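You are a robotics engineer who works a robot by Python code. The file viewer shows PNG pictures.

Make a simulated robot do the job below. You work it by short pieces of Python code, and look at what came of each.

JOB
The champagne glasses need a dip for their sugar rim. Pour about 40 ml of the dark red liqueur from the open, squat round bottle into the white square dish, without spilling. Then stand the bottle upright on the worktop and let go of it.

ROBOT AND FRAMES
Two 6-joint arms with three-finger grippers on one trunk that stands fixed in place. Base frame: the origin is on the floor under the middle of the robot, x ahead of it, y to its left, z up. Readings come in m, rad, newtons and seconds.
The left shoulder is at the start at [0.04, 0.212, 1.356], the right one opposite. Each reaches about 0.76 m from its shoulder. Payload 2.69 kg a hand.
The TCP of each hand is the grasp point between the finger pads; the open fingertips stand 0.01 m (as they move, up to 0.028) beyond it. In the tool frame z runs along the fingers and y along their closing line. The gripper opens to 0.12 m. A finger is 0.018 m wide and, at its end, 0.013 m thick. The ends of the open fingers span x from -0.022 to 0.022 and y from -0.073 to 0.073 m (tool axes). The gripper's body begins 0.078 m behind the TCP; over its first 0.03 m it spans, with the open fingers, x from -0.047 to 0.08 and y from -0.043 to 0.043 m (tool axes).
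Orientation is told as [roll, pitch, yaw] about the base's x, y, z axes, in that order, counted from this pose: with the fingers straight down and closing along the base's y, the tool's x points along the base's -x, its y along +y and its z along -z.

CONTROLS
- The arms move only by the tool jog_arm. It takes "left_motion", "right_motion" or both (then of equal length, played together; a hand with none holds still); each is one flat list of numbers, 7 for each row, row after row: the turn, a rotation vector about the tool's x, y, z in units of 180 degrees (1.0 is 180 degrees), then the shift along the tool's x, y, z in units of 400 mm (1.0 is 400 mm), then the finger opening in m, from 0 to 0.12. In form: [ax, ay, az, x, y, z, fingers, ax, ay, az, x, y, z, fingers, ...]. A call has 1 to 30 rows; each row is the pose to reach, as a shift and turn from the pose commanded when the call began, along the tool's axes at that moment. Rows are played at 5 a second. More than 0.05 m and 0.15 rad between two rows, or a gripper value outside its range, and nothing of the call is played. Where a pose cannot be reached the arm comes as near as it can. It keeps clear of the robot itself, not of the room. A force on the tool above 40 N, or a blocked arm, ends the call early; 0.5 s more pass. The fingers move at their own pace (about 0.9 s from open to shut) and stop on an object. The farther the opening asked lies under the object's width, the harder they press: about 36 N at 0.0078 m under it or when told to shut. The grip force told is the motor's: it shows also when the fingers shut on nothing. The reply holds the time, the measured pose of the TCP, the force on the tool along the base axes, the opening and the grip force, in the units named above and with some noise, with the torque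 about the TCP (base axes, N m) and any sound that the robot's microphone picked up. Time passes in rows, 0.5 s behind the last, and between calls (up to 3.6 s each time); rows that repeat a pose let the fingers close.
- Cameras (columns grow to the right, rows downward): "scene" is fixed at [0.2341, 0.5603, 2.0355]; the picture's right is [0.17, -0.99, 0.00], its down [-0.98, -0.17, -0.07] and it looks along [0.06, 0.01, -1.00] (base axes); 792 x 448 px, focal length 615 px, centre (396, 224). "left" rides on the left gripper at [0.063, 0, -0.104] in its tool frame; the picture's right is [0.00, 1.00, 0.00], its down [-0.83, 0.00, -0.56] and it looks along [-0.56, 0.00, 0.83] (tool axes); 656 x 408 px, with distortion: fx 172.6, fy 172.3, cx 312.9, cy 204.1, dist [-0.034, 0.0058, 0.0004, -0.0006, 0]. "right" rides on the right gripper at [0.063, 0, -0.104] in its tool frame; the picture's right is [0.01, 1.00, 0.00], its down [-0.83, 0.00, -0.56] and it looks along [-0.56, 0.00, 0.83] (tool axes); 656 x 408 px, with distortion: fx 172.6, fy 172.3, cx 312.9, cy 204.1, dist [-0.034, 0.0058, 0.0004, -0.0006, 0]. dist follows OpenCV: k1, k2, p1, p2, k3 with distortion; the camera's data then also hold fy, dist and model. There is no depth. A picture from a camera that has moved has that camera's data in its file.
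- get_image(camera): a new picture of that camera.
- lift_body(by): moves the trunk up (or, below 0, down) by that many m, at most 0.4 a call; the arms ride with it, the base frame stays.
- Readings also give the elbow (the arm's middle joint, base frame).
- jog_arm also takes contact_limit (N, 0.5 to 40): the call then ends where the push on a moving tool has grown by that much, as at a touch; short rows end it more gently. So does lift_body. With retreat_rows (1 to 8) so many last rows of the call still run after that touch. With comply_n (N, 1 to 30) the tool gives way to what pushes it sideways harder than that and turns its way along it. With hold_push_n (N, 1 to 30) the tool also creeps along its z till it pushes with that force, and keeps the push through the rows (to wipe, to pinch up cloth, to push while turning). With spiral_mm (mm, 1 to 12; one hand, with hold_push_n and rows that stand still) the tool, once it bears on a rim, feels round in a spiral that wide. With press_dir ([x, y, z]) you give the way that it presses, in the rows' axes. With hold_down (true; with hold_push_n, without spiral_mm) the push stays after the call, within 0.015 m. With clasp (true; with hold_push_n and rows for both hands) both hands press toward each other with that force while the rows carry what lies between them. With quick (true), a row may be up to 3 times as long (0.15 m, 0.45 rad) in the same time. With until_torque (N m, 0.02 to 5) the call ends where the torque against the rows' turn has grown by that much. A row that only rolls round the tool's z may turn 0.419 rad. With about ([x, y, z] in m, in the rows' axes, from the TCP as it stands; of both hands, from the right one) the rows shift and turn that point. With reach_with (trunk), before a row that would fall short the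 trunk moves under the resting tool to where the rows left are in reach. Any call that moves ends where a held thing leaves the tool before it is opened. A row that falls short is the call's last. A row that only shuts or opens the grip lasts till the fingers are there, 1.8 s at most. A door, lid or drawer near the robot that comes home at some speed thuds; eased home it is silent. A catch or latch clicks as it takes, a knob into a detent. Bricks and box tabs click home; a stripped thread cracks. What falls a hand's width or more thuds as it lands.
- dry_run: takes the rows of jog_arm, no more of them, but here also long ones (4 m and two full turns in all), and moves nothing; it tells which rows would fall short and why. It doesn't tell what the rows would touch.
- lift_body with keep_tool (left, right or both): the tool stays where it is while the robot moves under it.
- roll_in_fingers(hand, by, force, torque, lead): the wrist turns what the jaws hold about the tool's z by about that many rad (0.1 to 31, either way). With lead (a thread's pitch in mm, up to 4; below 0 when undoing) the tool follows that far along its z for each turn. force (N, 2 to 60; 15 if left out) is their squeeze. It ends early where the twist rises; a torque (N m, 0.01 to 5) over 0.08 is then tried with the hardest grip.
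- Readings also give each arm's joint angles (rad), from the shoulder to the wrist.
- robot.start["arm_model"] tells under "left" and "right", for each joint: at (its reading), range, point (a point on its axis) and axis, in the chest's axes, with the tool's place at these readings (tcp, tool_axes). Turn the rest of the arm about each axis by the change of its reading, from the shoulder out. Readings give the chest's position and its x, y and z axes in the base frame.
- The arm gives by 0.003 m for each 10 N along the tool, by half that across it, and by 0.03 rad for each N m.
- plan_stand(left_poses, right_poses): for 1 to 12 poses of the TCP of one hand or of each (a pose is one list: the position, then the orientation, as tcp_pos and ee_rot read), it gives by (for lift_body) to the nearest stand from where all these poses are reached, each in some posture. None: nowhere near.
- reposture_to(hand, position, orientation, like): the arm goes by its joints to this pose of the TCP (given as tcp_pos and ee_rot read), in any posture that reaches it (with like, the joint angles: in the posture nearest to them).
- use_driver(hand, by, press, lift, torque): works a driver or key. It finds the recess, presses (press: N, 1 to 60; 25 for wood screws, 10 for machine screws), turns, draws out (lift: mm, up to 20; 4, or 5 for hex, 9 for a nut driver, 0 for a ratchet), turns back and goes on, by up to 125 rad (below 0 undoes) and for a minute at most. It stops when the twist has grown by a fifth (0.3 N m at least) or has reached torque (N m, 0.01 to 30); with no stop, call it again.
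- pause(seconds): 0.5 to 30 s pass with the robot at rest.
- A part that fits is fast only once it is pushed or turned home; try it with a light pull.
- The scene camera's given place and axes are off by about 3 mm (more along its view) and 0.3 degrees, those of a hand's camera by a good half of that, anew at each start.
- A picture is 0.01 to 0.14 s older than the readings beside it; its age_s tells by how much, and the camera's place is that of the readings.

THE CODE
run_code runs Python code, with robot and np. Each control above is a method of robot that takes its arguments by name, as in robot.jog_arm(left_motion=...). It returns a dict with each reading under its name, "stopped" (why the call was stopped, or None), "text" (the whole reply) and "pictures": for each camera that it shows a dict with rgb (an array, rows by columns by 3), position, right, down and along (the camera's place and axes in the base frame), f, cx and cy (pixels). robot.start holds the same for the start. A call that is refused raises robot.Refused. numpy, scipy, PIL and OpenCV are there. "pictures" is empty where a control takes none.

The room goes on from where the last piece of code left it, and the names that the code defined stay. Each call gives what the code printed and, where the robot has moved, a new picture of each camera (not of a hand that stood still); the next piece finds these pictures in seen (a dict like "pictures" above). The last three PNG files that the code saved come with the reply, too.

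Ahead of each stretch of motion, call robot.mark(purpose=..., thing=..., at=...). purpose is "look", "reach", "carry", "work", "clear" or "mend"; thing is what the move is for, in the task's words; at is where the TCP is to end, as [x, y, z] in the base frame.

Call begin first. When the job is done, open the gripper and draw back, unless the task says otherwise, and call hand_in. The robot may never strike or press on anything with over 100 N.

Request:
begin()

```text
The code runs in /workdir/runs/start0.
clock: 0.0
left_tcp_pos: [0.3122, 0.3622, 1.206]
left_ee_rot: [0.001, -0.003, 0.001]
left_force: [-0.2, -0.3, 0.5]
left_ft_torque: [-0.01, 0.01, 0.04]
left_grip_width: 0.1201
left_finger_force: 0.0
left_joint angles: [-0.227, 2.285, 0.0, 2.089, 2.11, -1.031, 0.454]
left_elbow: [0.1113, 0.4324, 1.5367]
right_tcp_pos: [0.5521, -0.2122, 1.1358]
right_ee_rot: [-0.001, 0.002, 0.0]
right_force: [1.1, 0.0, 0.2]
right_ft_torque: [0.03, 0.01, 0.02]
right_grip_width: 0.12
right_finger_force: 0.2
right_joint angles: [1.218, 0.0, 0.0, 0.791, 0.0, -2.011, 0.0]
right_elbow: [0.3251, -0.2142, 1.2853]
trunk travel left (down, up): [-0.482, 0.015]
chest position: [0.0012, -0.0005, 1.3567]
chest axes: [[1.0, 0.0, -0.0002], [0.0, 1.0, -0.0001], [0.0002, 0.0001, 1.0]]
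at 0 s; pictures: scene, right, left
```

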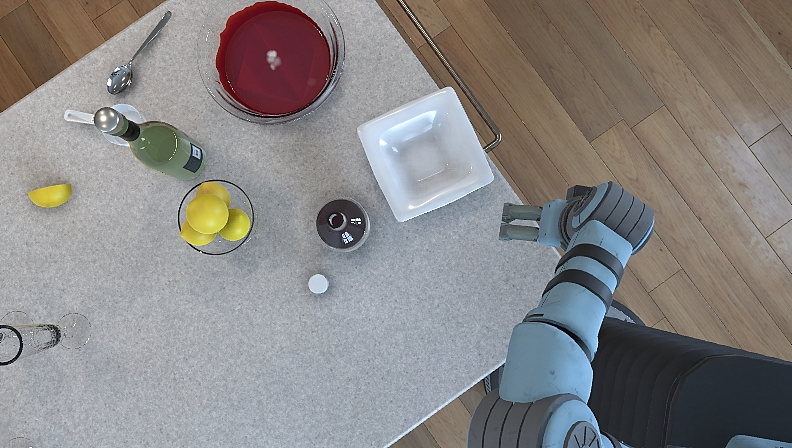

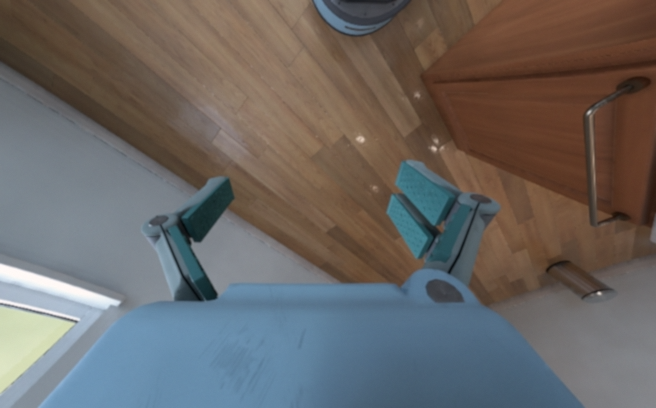

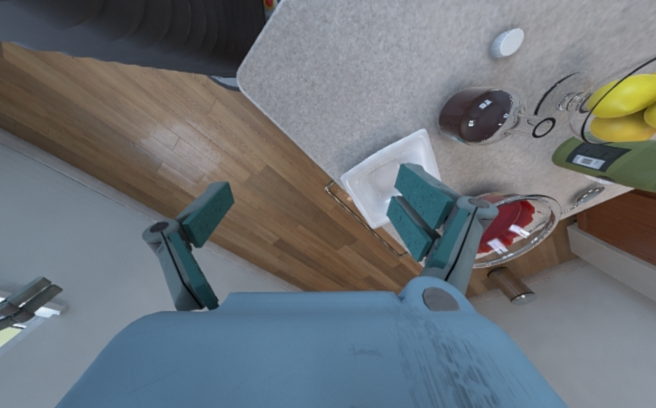

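```python
from PIL import Image
import cv2
S=robot.start
print(S.keys())
print(S['arm_model'])
for k,p in S['pictures'].items():
    print(k,{a:b for a,b in p.items() if a!='rgb'})
def crop(p,box,s,name):
    im=Image.fromarray(p['rgb']).crop(box); im=im.resize((int(im.width*s),int(im.height*s)),Image.BICUBIC); im.save(name)
P0=S['pictures']
crop(P0['scene'],(290,70,520,310),4,'a.png')
crop(P0['left'],(410,10,620,170),5,'b.png')
crop(P0['left'],(320,110,480,250),6,'c.png')
```

```text
dict_keys(['stopped', 'text', 'clock', 'left_tcp_pos', 'left_ee_rot', 'left_force', 'left_ft_torque', 'left_grip_width', 'left_finger_force', 'left_joint angles', 'left_elbow', 'right_tcp_pos', 'right_ee_rot', 'right_force', 'right_ft_torque', 'right_grip_width', 'right_finger_force', 'right_joint angles', 'right_elbow', 'trunk travel left (down, up)', 'chest position', 'chest axes', 'pictures', 'arm_model'])
{'left': {'at': [-0.22759, 2.28429, 0.0, 2.08898, 2.10958, -1.03219, 0.45344], 'range': [[-1.15192, 2.96706], [-0.40143, 2.56563], [0.0, 0.0], [0.03491, 2.51327], [-2.86234, 2.86234], [-2.00713, 2.00713], [-3.00197, 3.00197]], 'point': [[0.0397, 0.1472, 0.0001], [0.0397, 0.2119, 0.0001], [0.0527, 0.2783, 0.0562], [0.11, 0.4335, 0.1808], [0.186, 0.4231, 0.154], [0.3116, 0.3622, 0.0709], [0.3118, 0.3623, 0.0159]], 'axis': [[0.0, -1.0, -0.0001], [0.9743, 0.0, -0.2254], [0.0, 0.0, 0.0], [-0.1704, 0.6546, -0.7366], [-0.7733, 0.3744, 0.5117], [-0.4368, -0.8996, -0.0018], [-0.0022, -0.001, 1.0]], 'slides': [False, False, False, False, False, False, False], 'tcp': [0.3121, 0.3625, -0.1495], 'tool_axes': [[-1.0, -0.0014, -0.0022], [-0.0014, 1.0, 0.001], [0.0022, 0.001, -1.0]]}, 'right': {'at': [1.21807, 0.0, 0.0, 0.79098, -0.00035, -2.0101, -0.0007], 'range': [[-1.15192, 2.96706], [-0.40143, 2.56563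], [0.0, 0.0], [0.03491, 2.51327], [-2.86234, 2.86234], [-2.00713, 2.00713], [-3.00197, 3.00197]], 'point': [[0.0397, -0.1476, 0.0001], [0.0397, -0.2123, 0.0001], [0.1223, -0.2123, -0.0303], [0.3244, -0.2122, -0.0751], [0.4054, -0.2122, -0.0677], [0.5525, -0.2123, 0.0012], [0.5524, -0.2123, -0.0538]], 'axis': [[0.0, -1.0, -0.0001], [-0.3452, 0.0001, -0.9385], [0.0, 0.0, 0.0], [0.0, -1.0, -0.0001], [0.9054, -0.0001, 0.4246], [-0.0001, -1.0, 0.0001], [-0.0007, -0.0001, -1.0]], 'slides': [False, False, False, False, False, False, False], 'tcp': [0.5523, -0.2123, -0.2192], 'tool_axes': [[-1.0, -0.0005, 0.0007], [-0.0005, 1.0, -0.0001], [-0.0007, -0.0001, -1.0]]}}
scene {'position': array([0.2341, 0.5603, 2.0355]), 'right': array([ 0.1691, -0.9856,  0.    ]), 'down': array([-0.9835, -0.1687, -0.0653]), 'along': array([ 0.0644,  0.011 , -0.9979]), 'f': 615.4, 'cx': 396.0, 'cy': 224.0, 'age_s': 0.104}
right {'position': array([ 0.4913, -0.2103,  1.2401]), 'right': array([-6.2e-03,  1.0e+00, -4.0e-04]), 'down': array([0.8319, 0.0054, 0.5548]), 'along': array([ 0.5548,  0.0031, -0.8319]), 'f': 172.6, 'cx': 312.9, 'cy': 204.1, 'fy': 172.3, 'dist': array([-0.034 ,  0.0058,  0.0004, -0.0006,  0.    ]), 'model': 'radial', 'age_s': 0.038}
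left {'position': array([0.2487, 0.3641, 1.31  ]), 'right': array([2.2e-03, 1.0e+00, 6.0e-04]), 'down': array([ 0.8305, -0.0022,  0.557 ]), 'along': array([ 5.570e-01, -7.000e-04, -8.305e-01]), 'f': 172.6, 'cx': 312.9, 'cy': 204.1, 'fy': 172.3, 'dist': array([-0.034 ,  0.0058,  0.0004, -0.0006,  0.    ]), 'model': 'radial', 'age_s': 0.033}
at 0 s; pictures: a.png, b.png, c.png
```

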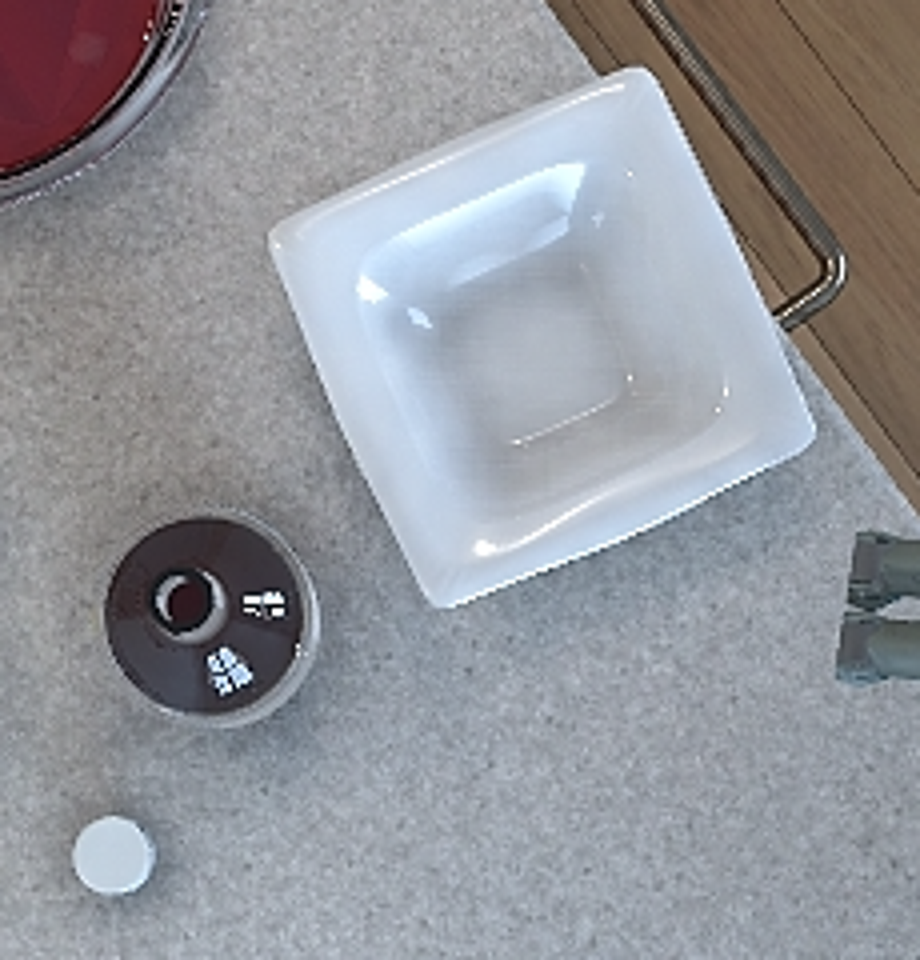

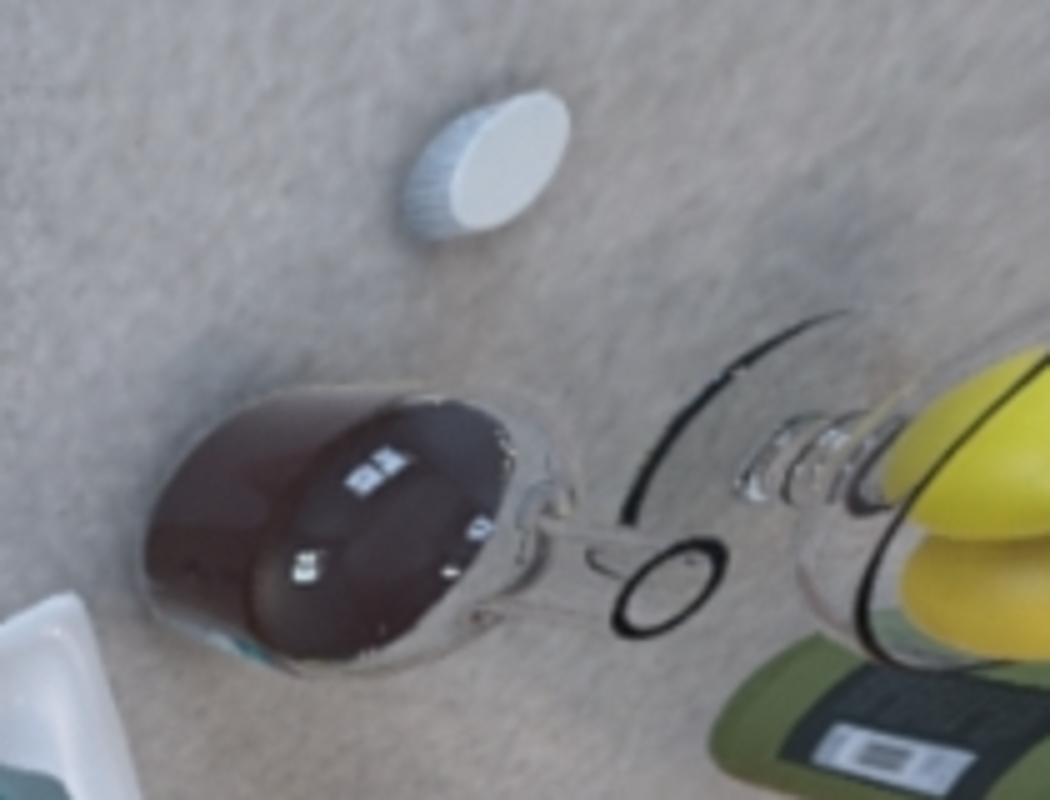

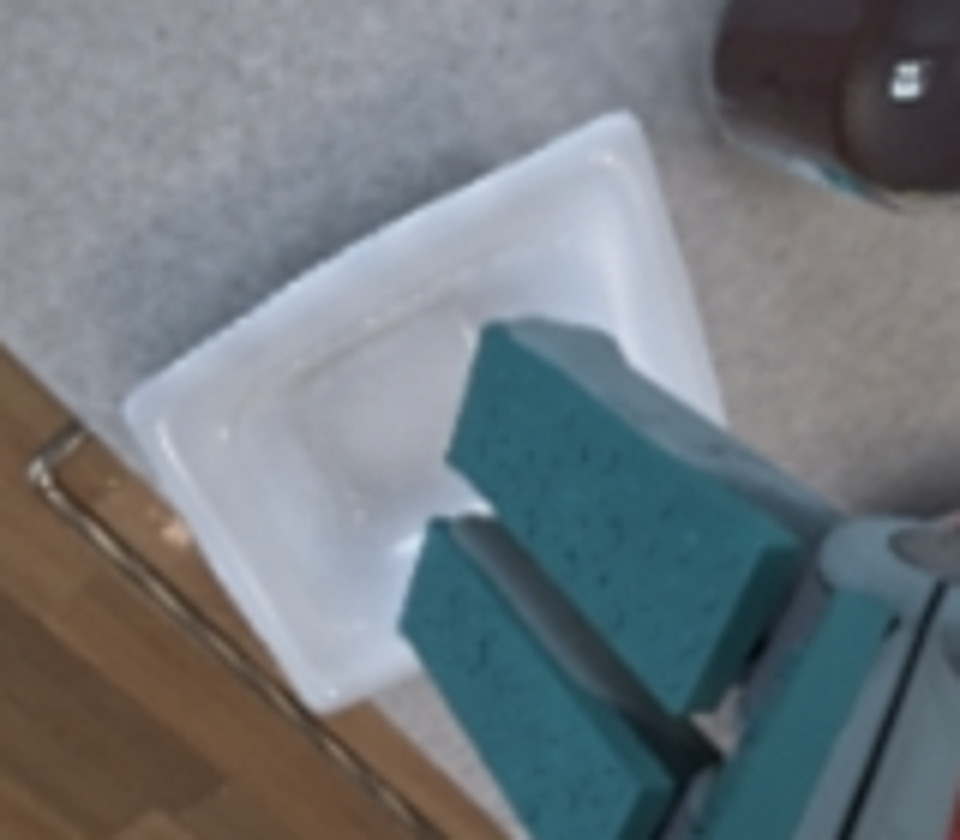

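```python
from scipy.spatial.transform import Rotation as Rot
def ray(p,uv):
    if 'dist' in p:
        K=np.array([[p['f'],0,p['cx']],[0,p['fy'],p['cy']],[0,0,1]])
        xy=cv2.undistortPointsIter(np.array([[uv]],float),K,np.array(p['dist']),None,None,(3,100,1e-9))[0,0]
    else: xy=np.array([(uv[0]-p['cx'])/p['f'],(uv[1]-p['cy'])/p['f']])
    d=p['right']*xy[0]+p['down']*xy[1]+p['along']
    return np.array(p['position']),d/np.linalg.norm(d)
def proj(p,X):
    X=np.atleast_2d(X)-p['position']
    c=np.stack([X@p['right'],X@p['down'],X@p['along']],1)
    x,y=c[:,0]/c[:,2],c[:,1]/c[:,2]
    if 'dist' in p:
        k1,k2,p1,p2,k3=p['dist'];r2=x*x+y*y;q=1+k1*r2+k2*r2**2+k3*r2**3
        x,y=x*q+2*p1*x*y+p2*(r2+2*x*x),y*q+p1*(r2+2*y*y)+2*p2*x*y
    return np.stack([x*p['f']+p['cx'],y*p.get('fy',p['f'])+p['cy']],1)
def tri(*obs):
    A=np.zeros((3,3));b=np.zeros(3);rs=[ray(p,uv) for p,uv in obs]
    for o,d in rs:
        M=np.eye(3)-np.outer(d,d);A+=M;b+=M@o
    X=np.linalg.solve(A,b)
    return X.round(4),[round(float(np.linalg.norm(np.cross(X-o,d))),4) for o,d in rs]
def onz(p,uv,z):
    o,d=ray(p,uv);return o+d*(z-o[2])/d[2]
sc,lf=P0['scene'],P0['left']
A=lambda x,y:(290+x/4-.5,70+y/4-.5)
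B=lambda x,y:(410+x/5-.5,10+y/5-.5)
C=lambda x,y:(320+x/6-.5,110+y/6-.5)
for n,a,b in [('cap',A(113,856),B(511,160)),('mouth',A(187,603),B(670,588)),('dishc1',A(442,603),C(627,116)),('dishc2',A(813,440),C(126,405)),('dishc3',A(645,70),C(322,709)),('liq',A(203,616),B(380,530)),('handle',A(838,268),C(37,475))]:
    print(n,tri((sc,a),(lf,b)))
crop(lf,(200,0,420,220),4,'a.png')
crop(sc,(360,180,620,448),3.5,'b.png')
crop(sc,(305,185,380,260),12,'c.png')
```

```text
cap (array([0.177 , 0.6915, 0.9375]), [0.0001, 0.0001])
mouth (array([0.2854, 0.6638, 1.0773]), [0.0006, 0.0006])
dishc1 (array([0.3083, 0.5665, 0.9777]), [0.0017, 0.0017])
dishc2 (array([0.4057, 0.4211, 0.9754]), [0.002, 0.002])
dishc3 (array([0.5554, 0.5203, 0.969 ]), [0.0033, 0.0033])
liq (array([0.2845, 0.6664, 0.9821]), [0.0023, 0.0023])
handle (array([0.518 , 0.4029, 0.822 ]), [0.0025, 0.0025])
at 0 s; pictures: a.png, b.png, c.png
```

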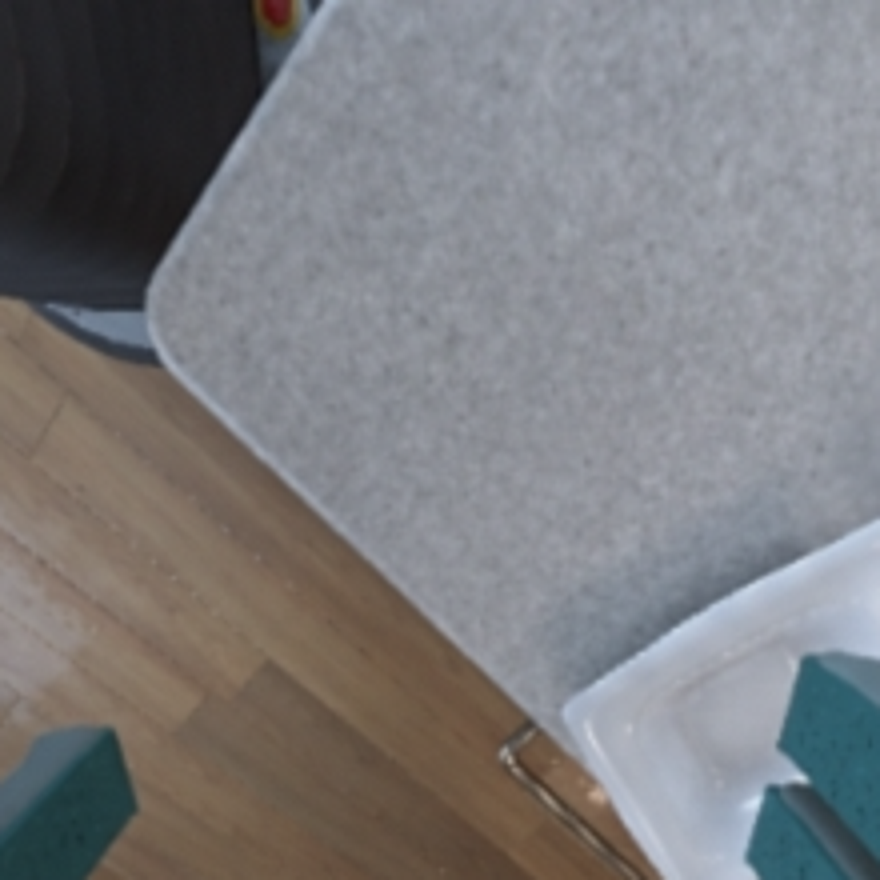

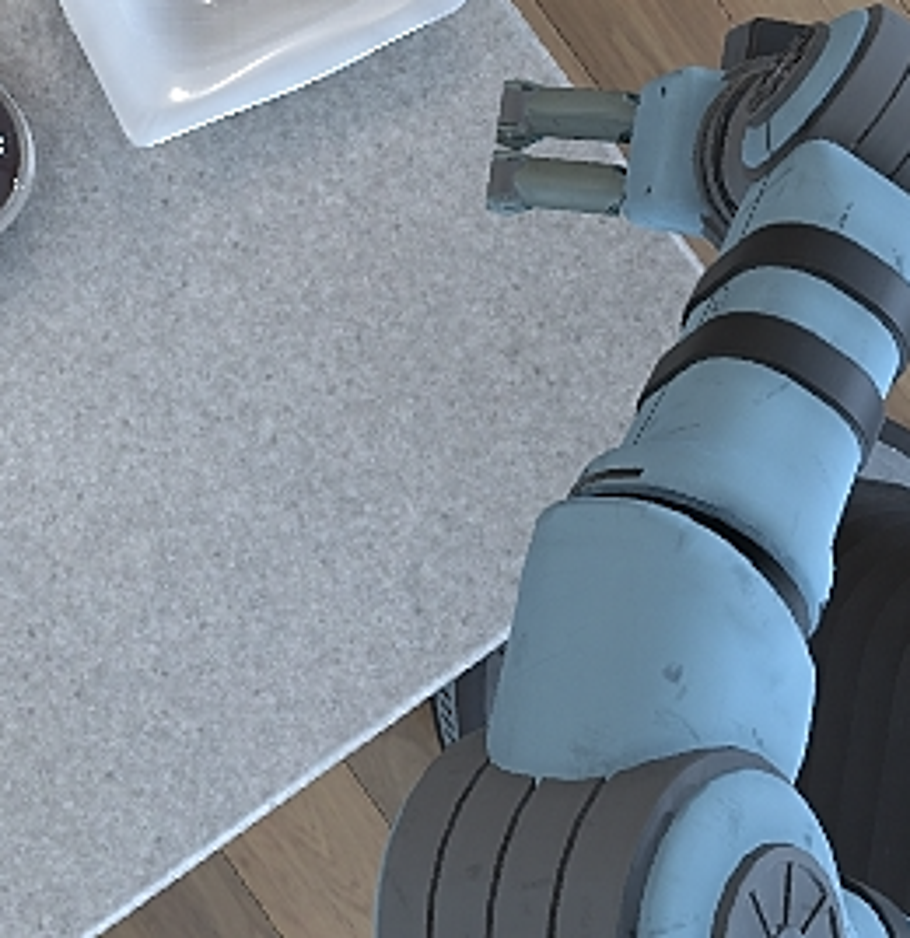

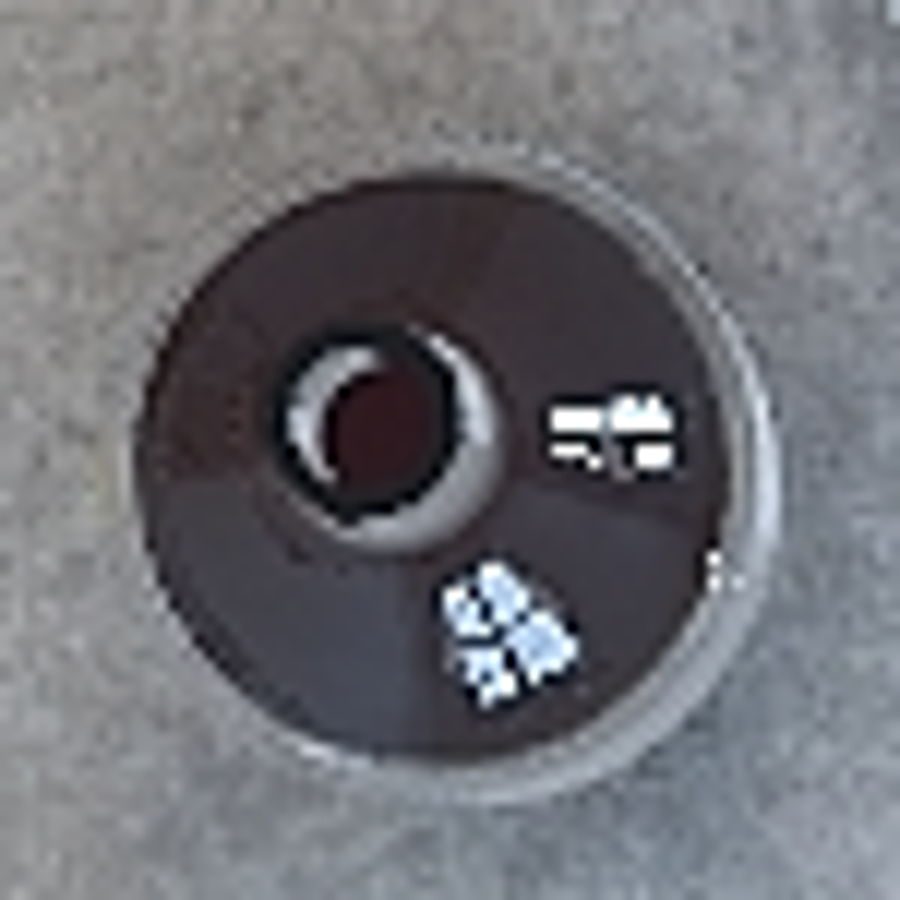

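```python
def avg(cam,n=6):
    ps=[robot.get_image(camera=cam)['pictures'][cam] for i in range(n)]
    p=dict(ps[-1]);p['rgb']=np.mean([q['rgb'].astype(float) for q in ps],0).round().astype(np.uint8)
    for k in('position','right','down','along'):p[k]=np.mean([q[k] for q in ps],0)
    return p
r=robot.get_image(camera='left');print(r['text'])
D=lambda x,y:(200+x/4-.5,y/4-.5)
E=lambda x,y:(360+x/3.5-.5,180+y/3.5-.5)
for z in (.88,.9,.91,.92,.93):
    a=[onz(lf,D(*q),z)[:2] for q in [(200,412),(520,710),(322,0),(170,255)]]
    b=[onz(sc,q,z)[:2] for q in [E(705,266),A(545,2),E(505,641),E(110,932)]]
    def dl(p,q,x):
        t=(q-p)/np.linalg.norm(q-p);return round(float(t[0]*(x-p)[1]-t[1]*(x-p)[0]),4)
    print(z,dl(b[0],b[1],a[0]),dl(b[0],b[1],a[1]),dl(b[2],b[3],a[2]),dl(b[2],b[3],a[3]),np.round(b,3).tolist())
def overlay(p,curves,box,s,name):
    im=Image.fromarray(p['rgb']).crop(box); im=np.array(im.resize((int(im.width*s),int(im.height*s)),Image.BICUBIC))
    for c in curves:
        uv=(proj(p,c)+.5-np.array(box[:2]))*s
        for q in uv:
            if np.all(np.abs(q)<1e4): cv2.circle(im,(int(round(q[0])),int(round(q[1]))),1,(0,255,0),-1)
    Image.fromarray(im).save(name)
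def circ(c,r,z,n=60):
    t=np.linspace(0,2*np.pi,n,endpoint=False);return np.stack([c[0]+r*np.cos(t),c[1]+r*np.sin(t),0*t+z],1)
F=lambda x,y:(305+x/12-.5,185+y/12-.5)
print(tri((sc,F(371,425)),(lf,B(670,588))))
print(tri((sc,F(431,468)),(lf,B(380,530))))
bc=(0.286,0.666)
cs=[circ(bc,.0125,1.075,30),circ(bc,.042,.982),circ(bc,.042,.925),circ(bc,.046,.915),circ((.177,.6915),.018,.9375,30),circ((.177,.6915),.018,.918,30)]
overlay(lf,cs,(420,15,570,160),7,'a.png');overlay(sc,cs,(295,185,385,305),8,'b.png')
```

```text
taken
0.88 0.0007 0.0029 -0.0019 -0.0027 [[0.303, 0.258], [0.609, 0.567], [0.089, 0.332], [-0.096, 0.513]]
0.9 0.0014 0.0035 -0.0035 -0.0043 [[0.301, 0.263], [0.603, 0.567], [0.091, 0.336], [-0.09, 0.514]]
0.91 0.0017 0.0038 -0.0043 -0.0051 [[0.301, 0.266], [0.6, 0.567], [0.092, 0.338], [-0.087, 0.514]]
0.92 0.0021 0.0041 -0.0051 -0.0059 [[0.3, 0.269], [0.596, 0.567], [0.094, 0.34], [-0.084, 0.515]]
0.93 0.0024 0.0044 -0.0059 -0.0066 [[0.3, 0.271], [0.593, 0.567], [0.095, 0.342], [-0.081, 0.515]]
(array([0.2856, 0.6653, 1.0761]), [0.0007, 0.0007])
(array([0.2845, 0.6661, 0.9825]), [0.0023, 0.0023])
at 0 s; pictures: a.png, b.png
```

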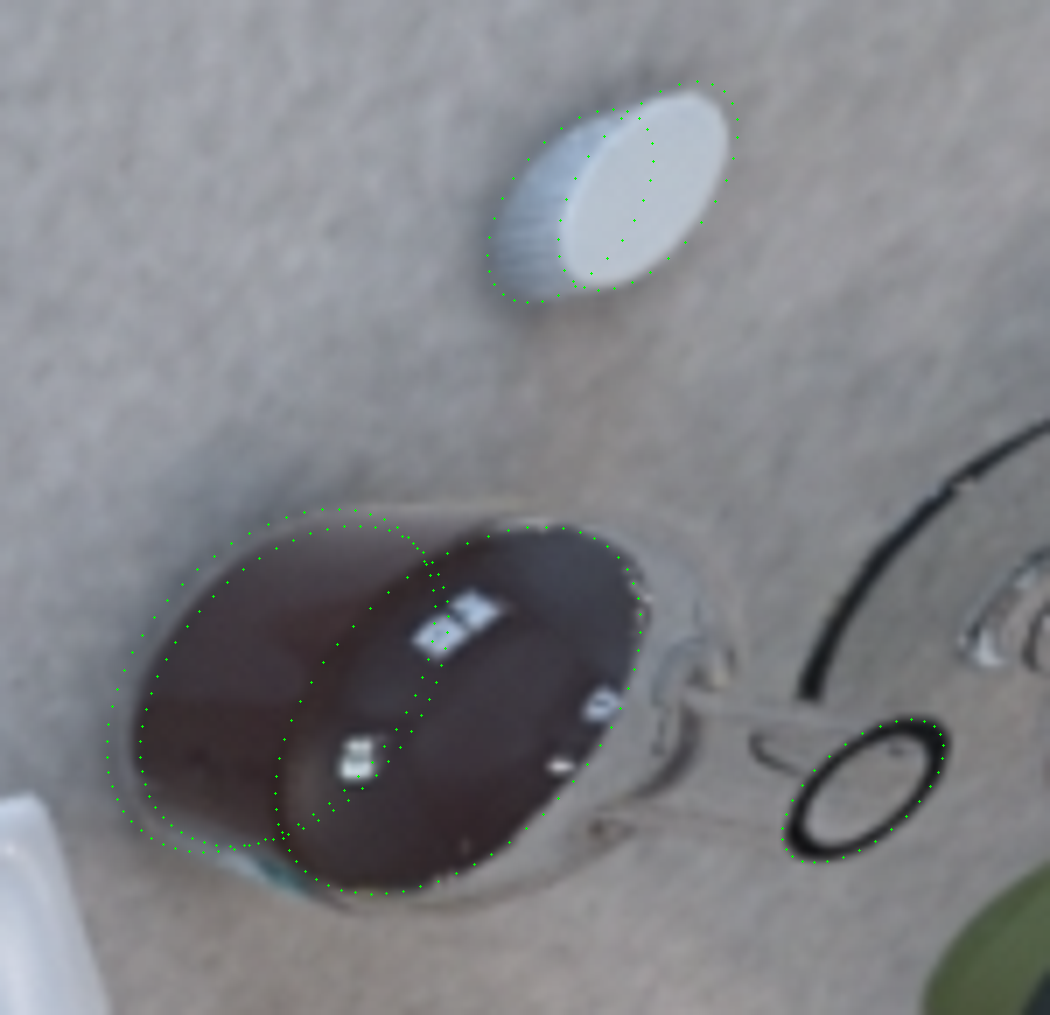

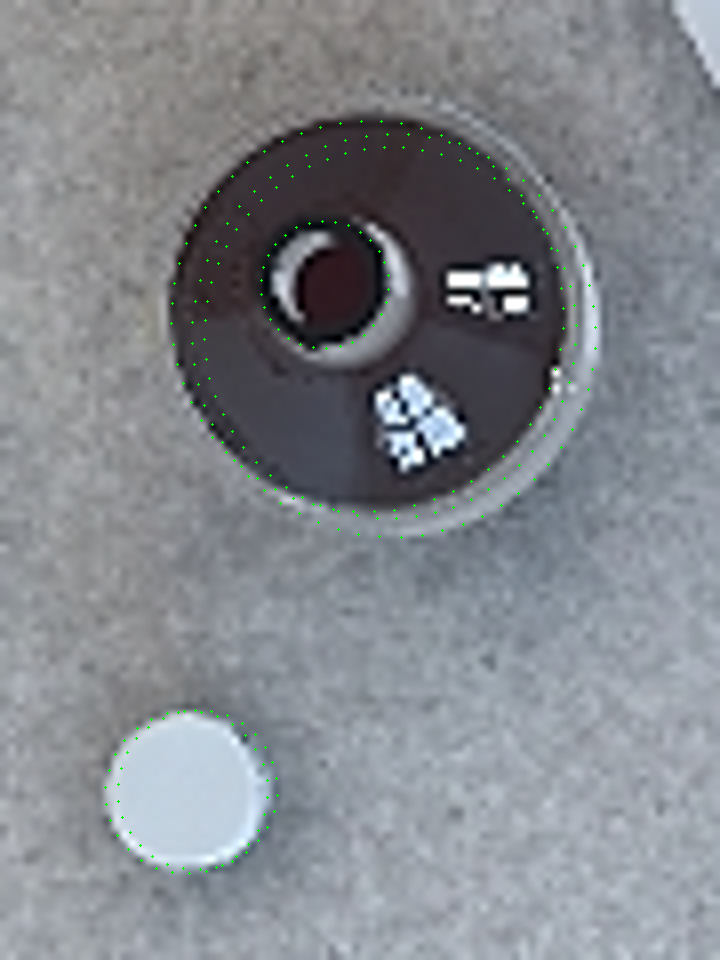

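```python
from scipy.optimize import least_squares
M=S['arm_model']['left'];q0=np.array(M['at']);rng=np.array(M['range']);PT=np.array(M['point']);AX=np.array(M['axis'])
TA=np.array(M['tool_axes']).T
R0=np.diag([-1.,1,-1])
def Rof(rpy):return Rot.from_euler('xyz',rpy).as_matrix()@R0
def rpyof(R):return Rot.from_matrix(R@R0.T).as_euler('xyz')
chest=np.array(S['chest position'])
def fk(q,ch=None):
    ch=chest if ch is None else ch
    R=np.eye(3);t=np.zeros(3);pts=[]
    for i in range(7):
        pts.append(R@PT[i]+t+ch)
        if i==2:continue
        Ri=Rot.from_rotvec(AX[i]/np.linalg.norm(AX[i])*(q[i]-q0[i])).as_matrix()
        t=t+R@(PT[i]-Ri@PT[i]);R=R@Ri
    return R@np.array(M['tcp'])+t+ch,R@TA,np.array(pts)
idx=[0,1,3,4,5,6]
def ik(p,R,qs,ch=None):
    def f(x):
        q=np.zeros(7);q[idx]=x;a,b,_=fk(q,ch)
        return np.r_[a-p,.2*Rot.from_matrix(b@R.T).as_rotvec()]
    s=least_squares(f,np.clip(np.array(qs)[idx],rng[idx,0]+1e-4,rng[idx,1]-1e-4),bounds=(rng[idx,0],rng[idx,1]),max_nfev=60)
    q=np.zeros(7);q[idx]=s.x;return q,np.linalg.norm(s.fun)
def Rg(az,pit,up=1):
    az,pit=np.radians([az,pit]);h=np.array([np.cos(az),np.sin(az),0]);Z=np.array([0,0,1.])
    z=h*np.cos(pit)-Z*np.sin(pit);x=up*(Z*np.cos(pit)+h*np.sin(pit));return np.stack([x,np.cross(z,x),z],1)
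def allik(p,R,ch=None,n=20):
    out=[];rs=np.random.RandomState(0)
    for i in range(n):
        q,e=ik(p,R,rs.uniform(rng[:,0],rng[:,1]),ch)
        if e<1e-3 and not any(np.abs(q-o).max()<.05 for o in out):out.append(q)
    return out
np.set_printoptions(precision=4,suppress=True,linewidth=160)
for az in(35,50):
  for pit in (15,30):
    for q in allik(np.array([.286,.666,.97]),Rg(az,pit)):
        _,_,pts=fk(q);print(az,pit,q.round(2),'elbow',pts[3].round(3),'wrist',pts[5].round(3))
print(robot.pause.__doc__)
```

```text
35 15 [-0.57  0.95  0.    1.18  1.56  0.52  2.89] elbow [-0.029  0.449  1.198] wrist [0.112 0.544 1.027]
35 15 [-0.57  0.95  0.    1.18 -1.58 -0.52 -0.25] elbow [-0.028  0.45   1.198] wrist [0.112 0.544 1.027]
35 30 [-0.76  1.19  0.    1.35  2.19  0.38  2.55] elbow [-0.015  0.483  1.258] wrist [0.13  0.556 1.08 ]
35 30 [-0.76  1.19  0.    1.35 -0.95 -0.38 -0.59] elbow [-0.015  0.483  1.258] wrist [0.13  0.557 1.08 ]
50 15 [-0.5   0.89  0.    1.34 -0.97 -0.69 -0.87] elbow [-0.024  0.439  1.181] wrist [0.149 0.503 1.027]
50 15 [-0.5   0.89  0.    1.34  2.17  0.69  2.28] elbow [-0.024  0.439  1.181] wrist [0.149 0.503 1.027]
50 30 [-0.64  1.12  0.    1.48 -0.39 -0.64 -1.12] elbow [-0.013  0.475  1.238] wrist [0.163 0.52  1.08 ]
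50 30 [-0.64  1.12  0.    1.48  2.76  0.64  2.02] elbow [-0.013  0.475  1.238] wrist [0.163 0.52  1.08 ]
None
at 0 s; pictures: none, as the robot has not moved
```

```python
print(S['left_force'],S['left_ft_torque'],S['left_ee_rot'])
Z=np.array([0,0,1.])
def hv(az):return np.array([np.cos(np.radians(az)),np.sin(np.radians(az)),0])
def rv(v):return Rot.from_rotvec(v).as_matrix()
dc=np.array([onz(sc,A(*q),.975) for q in[(442,606),(816,440),(645,68),(268,238)]]);print(dc,dc.mean(0))
def slerp(Ra,Rb,s):return rv(s*Rot.from_matrix(Rb@Ra.T).as_rotvec())@Ra
pS=np.array(S['left_tcp_pos']);RS=Rof(S['left_ee_rot'])
G=np.array([.286,.666,.972])
for az,pit in[(35,20),(42,20),(50,20)]:
    R=Rg(az,pit);pre=G-.09*R[:,2];q=q0.copy();print('---',az,pit)
    for i,s in enumerate(np.linspace(0,1,21)):
        q,e=ik(pS+(pre-pS)*s,slerp(RS,R,s),q)
        if i%4==0:print('reach',q.round(2),round(e,4))
    q,e=ik(G,R,q);print('grasp',q.round(2))
    for th in(20,40,60,80,90):
        Rt=rv(hv(az)*np.radians(th));lip=np.array([.425,.555,1.05+.1*np.cos(np.radians(th))**2])
        p=lip-Rt@(Z*.104+hv(az-90)*.0125);q,e=ik(p,Rt@R,q);print(th,q.round(2),round(e,4),p,fk(q)[2][5])
```

```text
[-0.2, -0.3, 0.5] [-0.01, 0.01, 0.04] [0.001, -0.003, 0.001]
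[[0.3088 0.5661 0.975 ]
 [0.4074 0.4183 0.975 ]
 [0.5568 0.5182 0.975 ]
 [0.4546 0.668  0.975 ]] [0.4319 0.5427 0.975 ]
--- 35 20
reach [-0.22  2.28  0.    2.09  2.1  -1.04  0.46] 0.0
reach [-0.35  2.24  0.    2.22  1.65 -1.12  0.36] 0.0
reach [-0.5   2.    0.    2.37  1.05 -1.42  0.23] 0.0
reach [-0.71  1.57  0.    2.39  0.31 -1.69 -0.27] 0.0101
reach [-1.15  1.48  0.    2.14 -0.38 -1.45 -0.39] 0.0169
reach [-1.15  1.2   0.    1.63 -1.14 -0.95 -0.37] 0.0082
grasp [-0.65  1.03  0.    1.27 -1.35 -0.47 -0.39]
20 [-0.32  0.97  0.    1.69 -0.41 -0.8  -1.9 ] 0.0 [0.3979 0.5938 1.0448] [0.2429 0.4539 1.1156]
40 [-0.3   0.91  0.    1.6  -0.56 -0.83 -2.16] 0.0 [0.3812 0.6176 1.037 ] [0.2392 0.4592 1.0947]
60 [-0.27  0.84  0.    1.51 -0.75 -0.85 -2.39] 0.0 [0.3698 0.6339 1.0338] [0.2374 0.4617 1.0715]
80 [-0.24  0.8   0.    1.46 -0.93 -0.89 -2.62] 0.0 [0.365  0.6407 1.0473] [0.2378 0.4612 1.0603]
90 [-0.24  0.81  0.    1.47 -0.99 -0.92 -2.75] 0.0 [0.3653 0.6402 1.0625] [0.2388 0.4597 1.0625]
--- 42 20
reach [-0.22  2.28  0.    2.09  2.1  -1.04  0.46] 0.0
reach [-0.38  2.27  0.    2.19  1.7  -1.09  0.35] 0.0
reach [-0.56  2.13  0.    2.33  1.14 -1.31  0.29] 0.0
reach [-0.69  1.64  0.    2.38  0.43 -1.67 -0.2 ] 0.0
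reach [-1.13  1.57  0.    2.19 -0.21 -1.52 -0.35] 0.0068
reach [-1.15  1.24  0.    1.77 -0.89 -1.05 -0.54] 0.001
grasp [-0.62  1.01  0.    1.35 -1.   -0.55 -0.71]
20 [-0.25  0.88  0.    1.72 -0.42 -0.96 -1.98] 0.0 [0.3933 0.5902 1.0448] [0.2566 0.4325 1.1156]
40 [-0.24  0.84  0.    1.64 -0.55 -0.99 -2.24] 0.0 [0.3739 0.6118 1.037 ] [0.2523 0.4373 1.0947]
60 [-0.22  0.77  0.    1.55 -0.74 -1.   -2.48] 0.0 [0.3606 0.6266 1.0338] [0.2502 0.4395 1.0715]
80 [-0.2   0.74  0.    1.5  -0.9  -1.03 -2.72] 0.0 [0.355  0.6327 1.0473] [0.2507 0.439  1.0603]
90 [-0.2   0.74  0.    1.51 -0.96 -1.06 -2.86] 0.0 [0.3554 0.6323 1.0625] [0.2518 0.4377 1.0625]
--- 50 20
reach [-0.22  2.28  0.    2.09  2.1  -1.04  0.46] 0.0
reach [-0.4   2.3   0.    2.16  1.75 -1.07  0.33] 0.0
reach [-0.6   2.23  0.    2.28  1.25 -1.21  0.32] 0.0
reach [-0.88  2.04  0.    2.33  0.67 -1.48  0.18] 0.0
reach [-1.15  1.76  0.    2.21  0.03 -1.56 -0.19] 0.0032
reach [-0.99  1.15  0.    1.85 -0.71 -1.11 -0.79] 0.0
grasp [-0.56  0.97  0.    1.41 -0.76 -0.68 -0.97]
20 [-0.15  0.77  0.    1.72 -0.46 -1.12 -2.06] 0.0 [0.3888 0.5854 1.0448] [0.2753 0.4102 1.1156]
40 [-0.16  0.74  0.    1.65 -0.59 -1.15 -2.31] 0.0 [0.3665 0.6041 1.037 ] [0.2703 0.4144 1.0947]
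60 [-0.15  0.69  0.    1.56 -0.76 -1.16 -2.55] 0.0 [0.3512 0.6169 1.0338] [0.268  0.4163 1.0714]
80 [-0.13  0.66  0.    1.52 -0.91 -1.18 -2.81] 0.0 [0.3449 0.6222 1.0473] [0.2685 0.4159 1.0603]
90 [-0.13  0.66  0.    1.52 -0.97 -1.2  -2.96] 0.0 [0.3453 0.6218 1.0625] [0.2698 0.4148 1.0625]
at 0 s; pictures: none, as the robot has not moved
```

```python
cmd={'p':pS.copy(),'R':R0.copy()}
def rows(poses):
    out=[]
    for p,R,g in poses:
        out+=list(Rot.from_matrix(cmd['R'].T@R).as_rotvec()/np.pi)+list(cmd['R'].T@(p-cmd['p'])/.4)+[g]
    return [float(x) for x in out]
def steps(poses):
    ps=[(cmd['p'],cmd['R'],0)]+list(poses)
    return max(np.linalg.norm(a[0]-b[0]) for a,b in zip(ps,ps[1:])),max(Rot.from_matrix(a[1].T@b[1]).magnitude() for a,b in zip(ps,ps[1:]))
def show(r):
    print({k:r[k] for k in r if k.startswith('left') or k in('stopped','clock','chest position')})
def go(poses,**kw):
    r=robot.jog_arm(left_motion=rows(poses),**kw)
    if r['stopped'] is None: cmd['p'],cmd['R']=poses[-1][0].copy(),poses[-1][1].copy()
    else: cmd['p'],cmd['R']=np.array(r['left_tcp_pos']),Rof(r['left_ee_rot'])
    print(r['text'].split('right_tcp')[0]);print('err',np.array(r['left_tcp_pos'])-cmd['p'],Rot.from_matrix(Rof(r['left_ee_rot'])@cmd['R'].T).as_rotvec(),r.get('chest position'))
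    return r
def ease(n,a=.2):
    t=(np.arange(n)+.5)/n;v=np.minimum(1,np.minimum(t,1-t)/a);return np.cumsum(v)/v.sum()
AZ=36;RG=Rg(AZ,20);G=np.array([.286,.666,.970]);pre=G-.075*RG[:,2]+.012*Z
c1=pS+np.array([-.01,.13,0]);c2=pre+np.array([-.01,-.03,.08])
def bez(a,b,c,d,s):return (1-s)**3*a+3*s*(1-s)**2*b+3*s*s*(1-s)*c+s**3*d
path=[(bez(pS,c1,c2,pre,s),slerp(R0,RG,s),.12) for s in ease(24)]
print(steps(path));q=q0.copy()
for p,R,g in path:
    q,e=ik(p,R,q);
    fp=np.array([p+R@np.array([x,y,z]) for x in(-.022,.022) for y in(-.075,-.06,.06,.075) for z in(.01,-.045)])
    print(p,q.round(2),round(e,4),'minz',fp[:,2].min().round(3),'dbot',np.linalg.norm(fp[:,:2]-G[:2],axis=1).min().round(3),'ddish',((fp-dc[0])@hv(124)).min().round(3))
print(robot.dry_run(left_motion=rows(path))['text'])
```

```text
(np.float64(0.02022811974779165), 0.13690725542507418)
[0.312  0.3643 1.206 ] [-0.23  2.28  0.    2.09  2.1  -1.04  0.45] 0.0 minz 1.195 dbot 0.226 ddish -0.244
[0.3114 0.3706 1.2058] [-0.23  2.28  0.    2.08  2.08 -1.06  0.42] 0.0 minz 1.193 dbot 0.219 ddish -0.238
[0.3102 0.381  1.2052] [-0.24  2.28  0.    2.08  2.04 -1.08  0.37] 0.0 minz 1.189 dbot 0.208 ddish -0.229
[0.3081 0.3954 1.2034] [-0.24  2.26  0.    2.08  1.97 -1.12  0.32] 0.0 minz 1.183 dbot 0.193 ddish -0.215
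[0.3045 0.4134 1.1999] [-0.25  2.24  0.    2.09  1.87 -1.17  0.26] 0.0 minz 1.174 dbot 0.175 ddish -0.196
[0.2999 0.4322 1.1945] [-0.24  2.19  0.    2.11  1.74 -1.23  0.21] 0.0 minz 1.163 dbot 0.158 ddish -0.174
[0.2947 0.4503 1.1878] [-0.23  2.11  0.    2.15  1.6  -1.32  0.16] 0.0 minz 1.151 dbot 0.143 ddish -0.151
[0.2889 0.4678 1.1797] [-0.21  1.99  0.    2.19  1.43 -1.44  0.09] 0.0 minz 1.139 dbot 0.131 ddish -0.127
[0.2827 0.4847 1.1704] [-0.14  1.79  0.    2.24  1.24 -1.64 -0.04] 0.0 minz 1.126 dbot 0.12 ddish -0.102
[0.2762 0.5008 1.1601] [-0.07  1.57  0.    2.27  1.02 -1.86 -0.22] 0.0062 minz 1.112 dbot 0.111 ddish -0.076
[0.2696 0.5162 1.1488] [-0.18  1.57  0.    2.28  0.88 -1.84 -0.29] 0.0154 minz 1.099 dbot 0.104 ddish -0.068
[0.2631 0.5309 1.1368] [-0.31  1.57  0.    2.29  0.73 -1.81 -0.34] 0.024 minz 1.085 dbot 0.098 ddish -0.061
[0.2567 0.5447 1.1242] [-0.45  1.57  0.    2.3   0.56 -1.77 -0.37] 0.0314 minz 1.072 dbot 0.092 ddish -0.055
[0.2506 0.5577 1.111 ] [-0.61  1.57  0.    2.29  0.38 -1.72 -0.38] 0.0369 minz 1.059 dbot 0.086 ddish -0.048
[0.245  0.5698 1.0974] [-0.78  1.57  0.    2.26  0.18 -1.67 -0.37] 0.0401 minz 1.047 dbot 0.082 ddish -0.04
[0.2399 0.5809 1.0836] [-0.95  1.57  0.    2.2  -0.02 -1.6  -0.35] 0.0405 minz 1.035 dbot 0.079 ddish -0.032
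[0.2356 0.5911 1.0696] [-1.11  1.57  0.    2.13 -0.21 -1.53 -0.31] 0.0379 minz 1.024 dbot 0.077 ddish -0.024
[0.2321 0.6003 1.0557] [-1.15  1.49  0.    2.03 -0.39 -1.42 -0.37] 0.033 minz 1.014 dbot 0.076 ddish -0.015
[0.2296 0.6085 1.0419] [-1.15  1.39  0.    1.93 -0.58 -1.28 -0.44] 0.0276 minz 1.004 dbot 0.076 ddish -0.007
[0.2284 0.6152 1.0292] [-1.15  1.32  0.    1.82 -0.75 -1.14 -0.45] 0.0215 minz 0.996 dbot 0.077 ddish 0.002
[0.2282 0.6197 1.0196] [-1.15  1.28  0.    1.74 -0.89 -1.05 -0.43] 0.0158 minz 0.99 dbot 0.079 ddish 0.008
[0.2285 0.6225 1.0129] [-1.15  1.26  0.    1.68 -0.99 -0.99 -0.4 ] 0.0112 minz 0.986 dbot 0.08 ddish 0.013
[0.2288 0.6241 1.009 ] [-1.15  1.26  0.    1.65 -1.05 -0.96 -0.39] 0.0082 minz 0.984 dbot 0.08 ddish 0.016
[0.229  0.6246 1.0077] [-1.15  1.25  0.    1.64 -1.06 -0.95 -0.38] 0.0071 minz 0.984 dbot 0.08 ddish 0.016
left hand would fall short: row 10, 11, 12, 13, 14, 15, 16, 17, 18, 19, 20, 21, 22, 23, 24 (row 10: the arm can't take that pose from this posture; short by 0.011 m and 0.07 rad; no clear posture reaches the last pose from here; it does with the tool turned by [0.07, 0.052, 0.244] rad about the base axes; with reach_with the robot looks for a place from which the rows are in reach)
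at 0 s; pictures: scene
```

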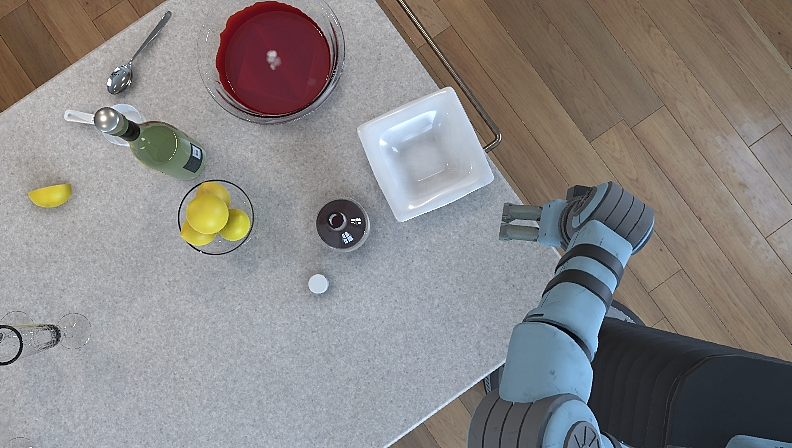

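```python
def hand_pts(p,R,g=.12):
    pts=[[x,s*y,z] for x in(-.022,.022) for s in(-1,1) for y,z in((g/2,.012),(g/2+.013,.012),(g/2+.018,-.045))]+[[x,y,-.078] for x in(-.047,.08) for y in(-.043,0,.043)]
    return p+np.array(pts)@R.T
for az,pit,back,up in[(40,17,.085,.01),(45,17,.085,.03),(50,17,.1,.04)]:
    R=Rg(az,pit);pre=G-back*R[:,2]+up*Z
    qp,e=ik(pre,R,[-.9,1.1,0,1.7,-1,-1,-.5]);print('---',az,pit,pre,qp.round(2),e)
    for s in np.linspace(0,1,11):
        p,Rr,pts=fk(q0+(qp-q0)*s);fp=hand_pts(p,Rr)
        print(p,Rr[:,2].round(2),'minz',fp[:,2].min().round(3),'dbot',np.linalg.norm(fp[:,:2]-G[:2],axis=1).min().round(3),'ddish',((fp-dc[0])@hv(124)).min().round(3),pts[3].round(2))
```

```text
--- 40 17 [0.2237 0.6138 1.0049] [-1.12  1.19  0.    1.71 -1.01 -1.02 -0.5 ] 5.198427726057637e-09
[0.3133 0.362  1.2072] [ 0.  0. -1.] minz 1.195 dbot 0.226 ddish -0.249 [0.11 0.43 1.54]
[0.3311 0.4126 1.1724] [ 0.06  0.14 -0.99] minz 1.149 dbot 0.181 ddish -0.213 [0.12 0.45 1.51]
[0.345  0.4608 1.14  ] [ 0.13  0.27 -0.95] minz 1.106 dbot 0.145 ddish -0.181 [0.12 0.47 1.47]
[0.353  0.5056 1.1107] [ 0.2   0.39 -0.9 ] minz 1.067 dbot 0.116 ddish -0.149 [0.12 0.48 1.44]
[0.3542 0.5459 1.0852] [ 0.28  0.5  -0.82] minz 1.032 dbot 0.083 ddish -0.112 [0.11 0.49 1.41]
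[0.3481 0.5801 1.0638] [ 0.35  0.59 -0.73] minz 1.004 dbot 0.061 ddish -0.083 [0.09 0.5  1.38]
[0.3347 0.6068 1.0466] [ 0.42  0.66 -0.63] minz 0.984 dbot 0.04 ddish -0.062 [0.07 0.5  1.35]
[0.3149 0.6244 1.0331] [ 0.49  0.7  -0.52] minz 0.973 dbot 0.022 ddish -0.039 [0.05 0.5  1.33]
[0.2894 0.6319 1.0224] [ 0.57  0.7  -0.42] minz 0.969 dbot 0.038 ddish -0.02 [0.02 0.5  1.31]
[0.2589 0.6284 1.0134] [ 0.65  0.68 -0.34] minz 0.973 dbot 0.064 ddish -0.009 [-0.01  0.49  1.29]
[0.2237 0.6138 1.0049] [ 0.73  0.61 -0.29] minz 0.98 dbot 0.087 ddish 0.004 [-0.04  0.48  1.28]
--- 45 17 [0.2285 0.6085 1.0249] [-1.15  1.28  0.    1.84 -0.82 -1.18 -0.58] 0.003991537919458575
[0.3133 0.362  1.2072] [ 0.  0. -1.] minz 1.195 dbot 0.226 ddish -0.249 [0.11 0.43 1.54]
[0.3233 0.4091 1.1714] [ 0.03  0.14 -0.99] minz 1.149 dbot 0.183 ddish -0.212 [0.12 0.45 1.51]
[0.3309 0.4538 1.1381] [ 0.07  0.27 -0.96] minz 1.106 dbot 0.147 ddish -0.181 [0.12 0.47 1.48]
[0.3348 0.4952 1.108 ] [ 0.13  0.39 -0.91] minz 1.066 dbot 0.124 ddish -0.149 [0.12 0.48 1.45]
[0.3341 0.5324 1.082 ] [ 0.19  0.5  -0.85] minz 1.032 dbot 0.095 ddish -0.114 [0.11 0.49 1.42]
[0.3284 0.5643 1.0606] [ 0.26  0.59 -0.76] minz 1.005 dbot 0.076 ddish -0.09 [0.1  0.5  1.39]
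[0.3175 0.5898 1.0441] [ 0.33  0.66 -0.67] minz 0.986 dbot 0.063 ddish -0.07 [0.08 0.5  1.36]
[0.3017 0.6079 1.0325] [ 0.41  0.71 -0.57] minz 0.977 dbot 0.045 ddish -0.049 [0.06 0.5  1.34]
[0.2815 0.6175 1.0255] [ 0.5   0.73 -0.46] minz 0.977 dbot 0.053 ddish -0.03 [0.03 0.5  1.32]
[0.2573 0.6177 1.0225] [ 0.58  0.73 -0.36] minz 0.984 dbot 0.069 ddish -0.019 [0.01 0.5  1.31]
[0.2298 0.6081 1.0223] [ 0.67  0.68 -0.28] minz 0.998 dbot 0.087 ddish -0.007 [-0.03  0.49  1.3 ]
--- 50 17 [0.2245 0.5927 1.0392] [-1.15  1.3   0.    1.98 -0.69 -1.35 -0.67] 0.00550795884737058
[0.3133 0.362  1.2072] [ 0.  0. -1.] minz 1.195 dbot 0.226 ddish -0.249 [0.11 0.43 1.54]
[0.316  0.4058 1.1703] [ 0.01  0.14 -0.99] minz 1.148 dbot 0.185 ddish -0.211 [0.12 0.45 1.51]
[0.3177 0.4471 1.1363] [ 0.03  0.27 -0.96] minz 1.104 dbot 0.149 ddish -0.18 [0.12 0.47 1.48]
[0.3176 0.485  1.1059] [ 0.07  0.39 -0.92] minz 1.065 dbot 0.126 ddish -0.149 [0.12 0.48 1.45]
[0.3148 0.5185 1.0796] [ 0.12  0.49 -0.86] minz 1.033 dbot 0.108 ddish -0.115 [0.12 0.49 1.42]
[0.3089 0.5472 1.0582] [ 0.19  0.59 -0.79] minz 1.007 dbot 0.091 ddish -0.096 [0.1  0.5  1.39]
[0.2993 0.5701 1.0423] [ 0.27  0.66 -0.7 ] minz 0.99 dbot 0.084 ddish -0.079 [0.09 0.5  1.36]
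[0.2861 0.5867 1.0322] [ 0.35  0.72 -0.6 ] minz 0.982 dbot 0.073 ddish -0.06 [0.06 0.5  1.34]
[0.2692 0.5963 1.0279] [ 0.43  0.75 -0.49] minz 0.983 dbot 0.073 ddish -0.042 [0.04 0.5  1.32]
[0.2492 0.5981 1.0294] [ 0.52  0.76 -0.38] minz 0.993 dbot 0.082 ddish -0.032 [0.01 0.5  1.31]
[0.2263 0.5917 1.036 ] [ 0.61  0.74 -0.28] minz 1.011 dbot 0.098 ddish -0.021 [-0.02  0.49  1.3 ]
at 0 s; pictures: none, as the robot has not moved
```

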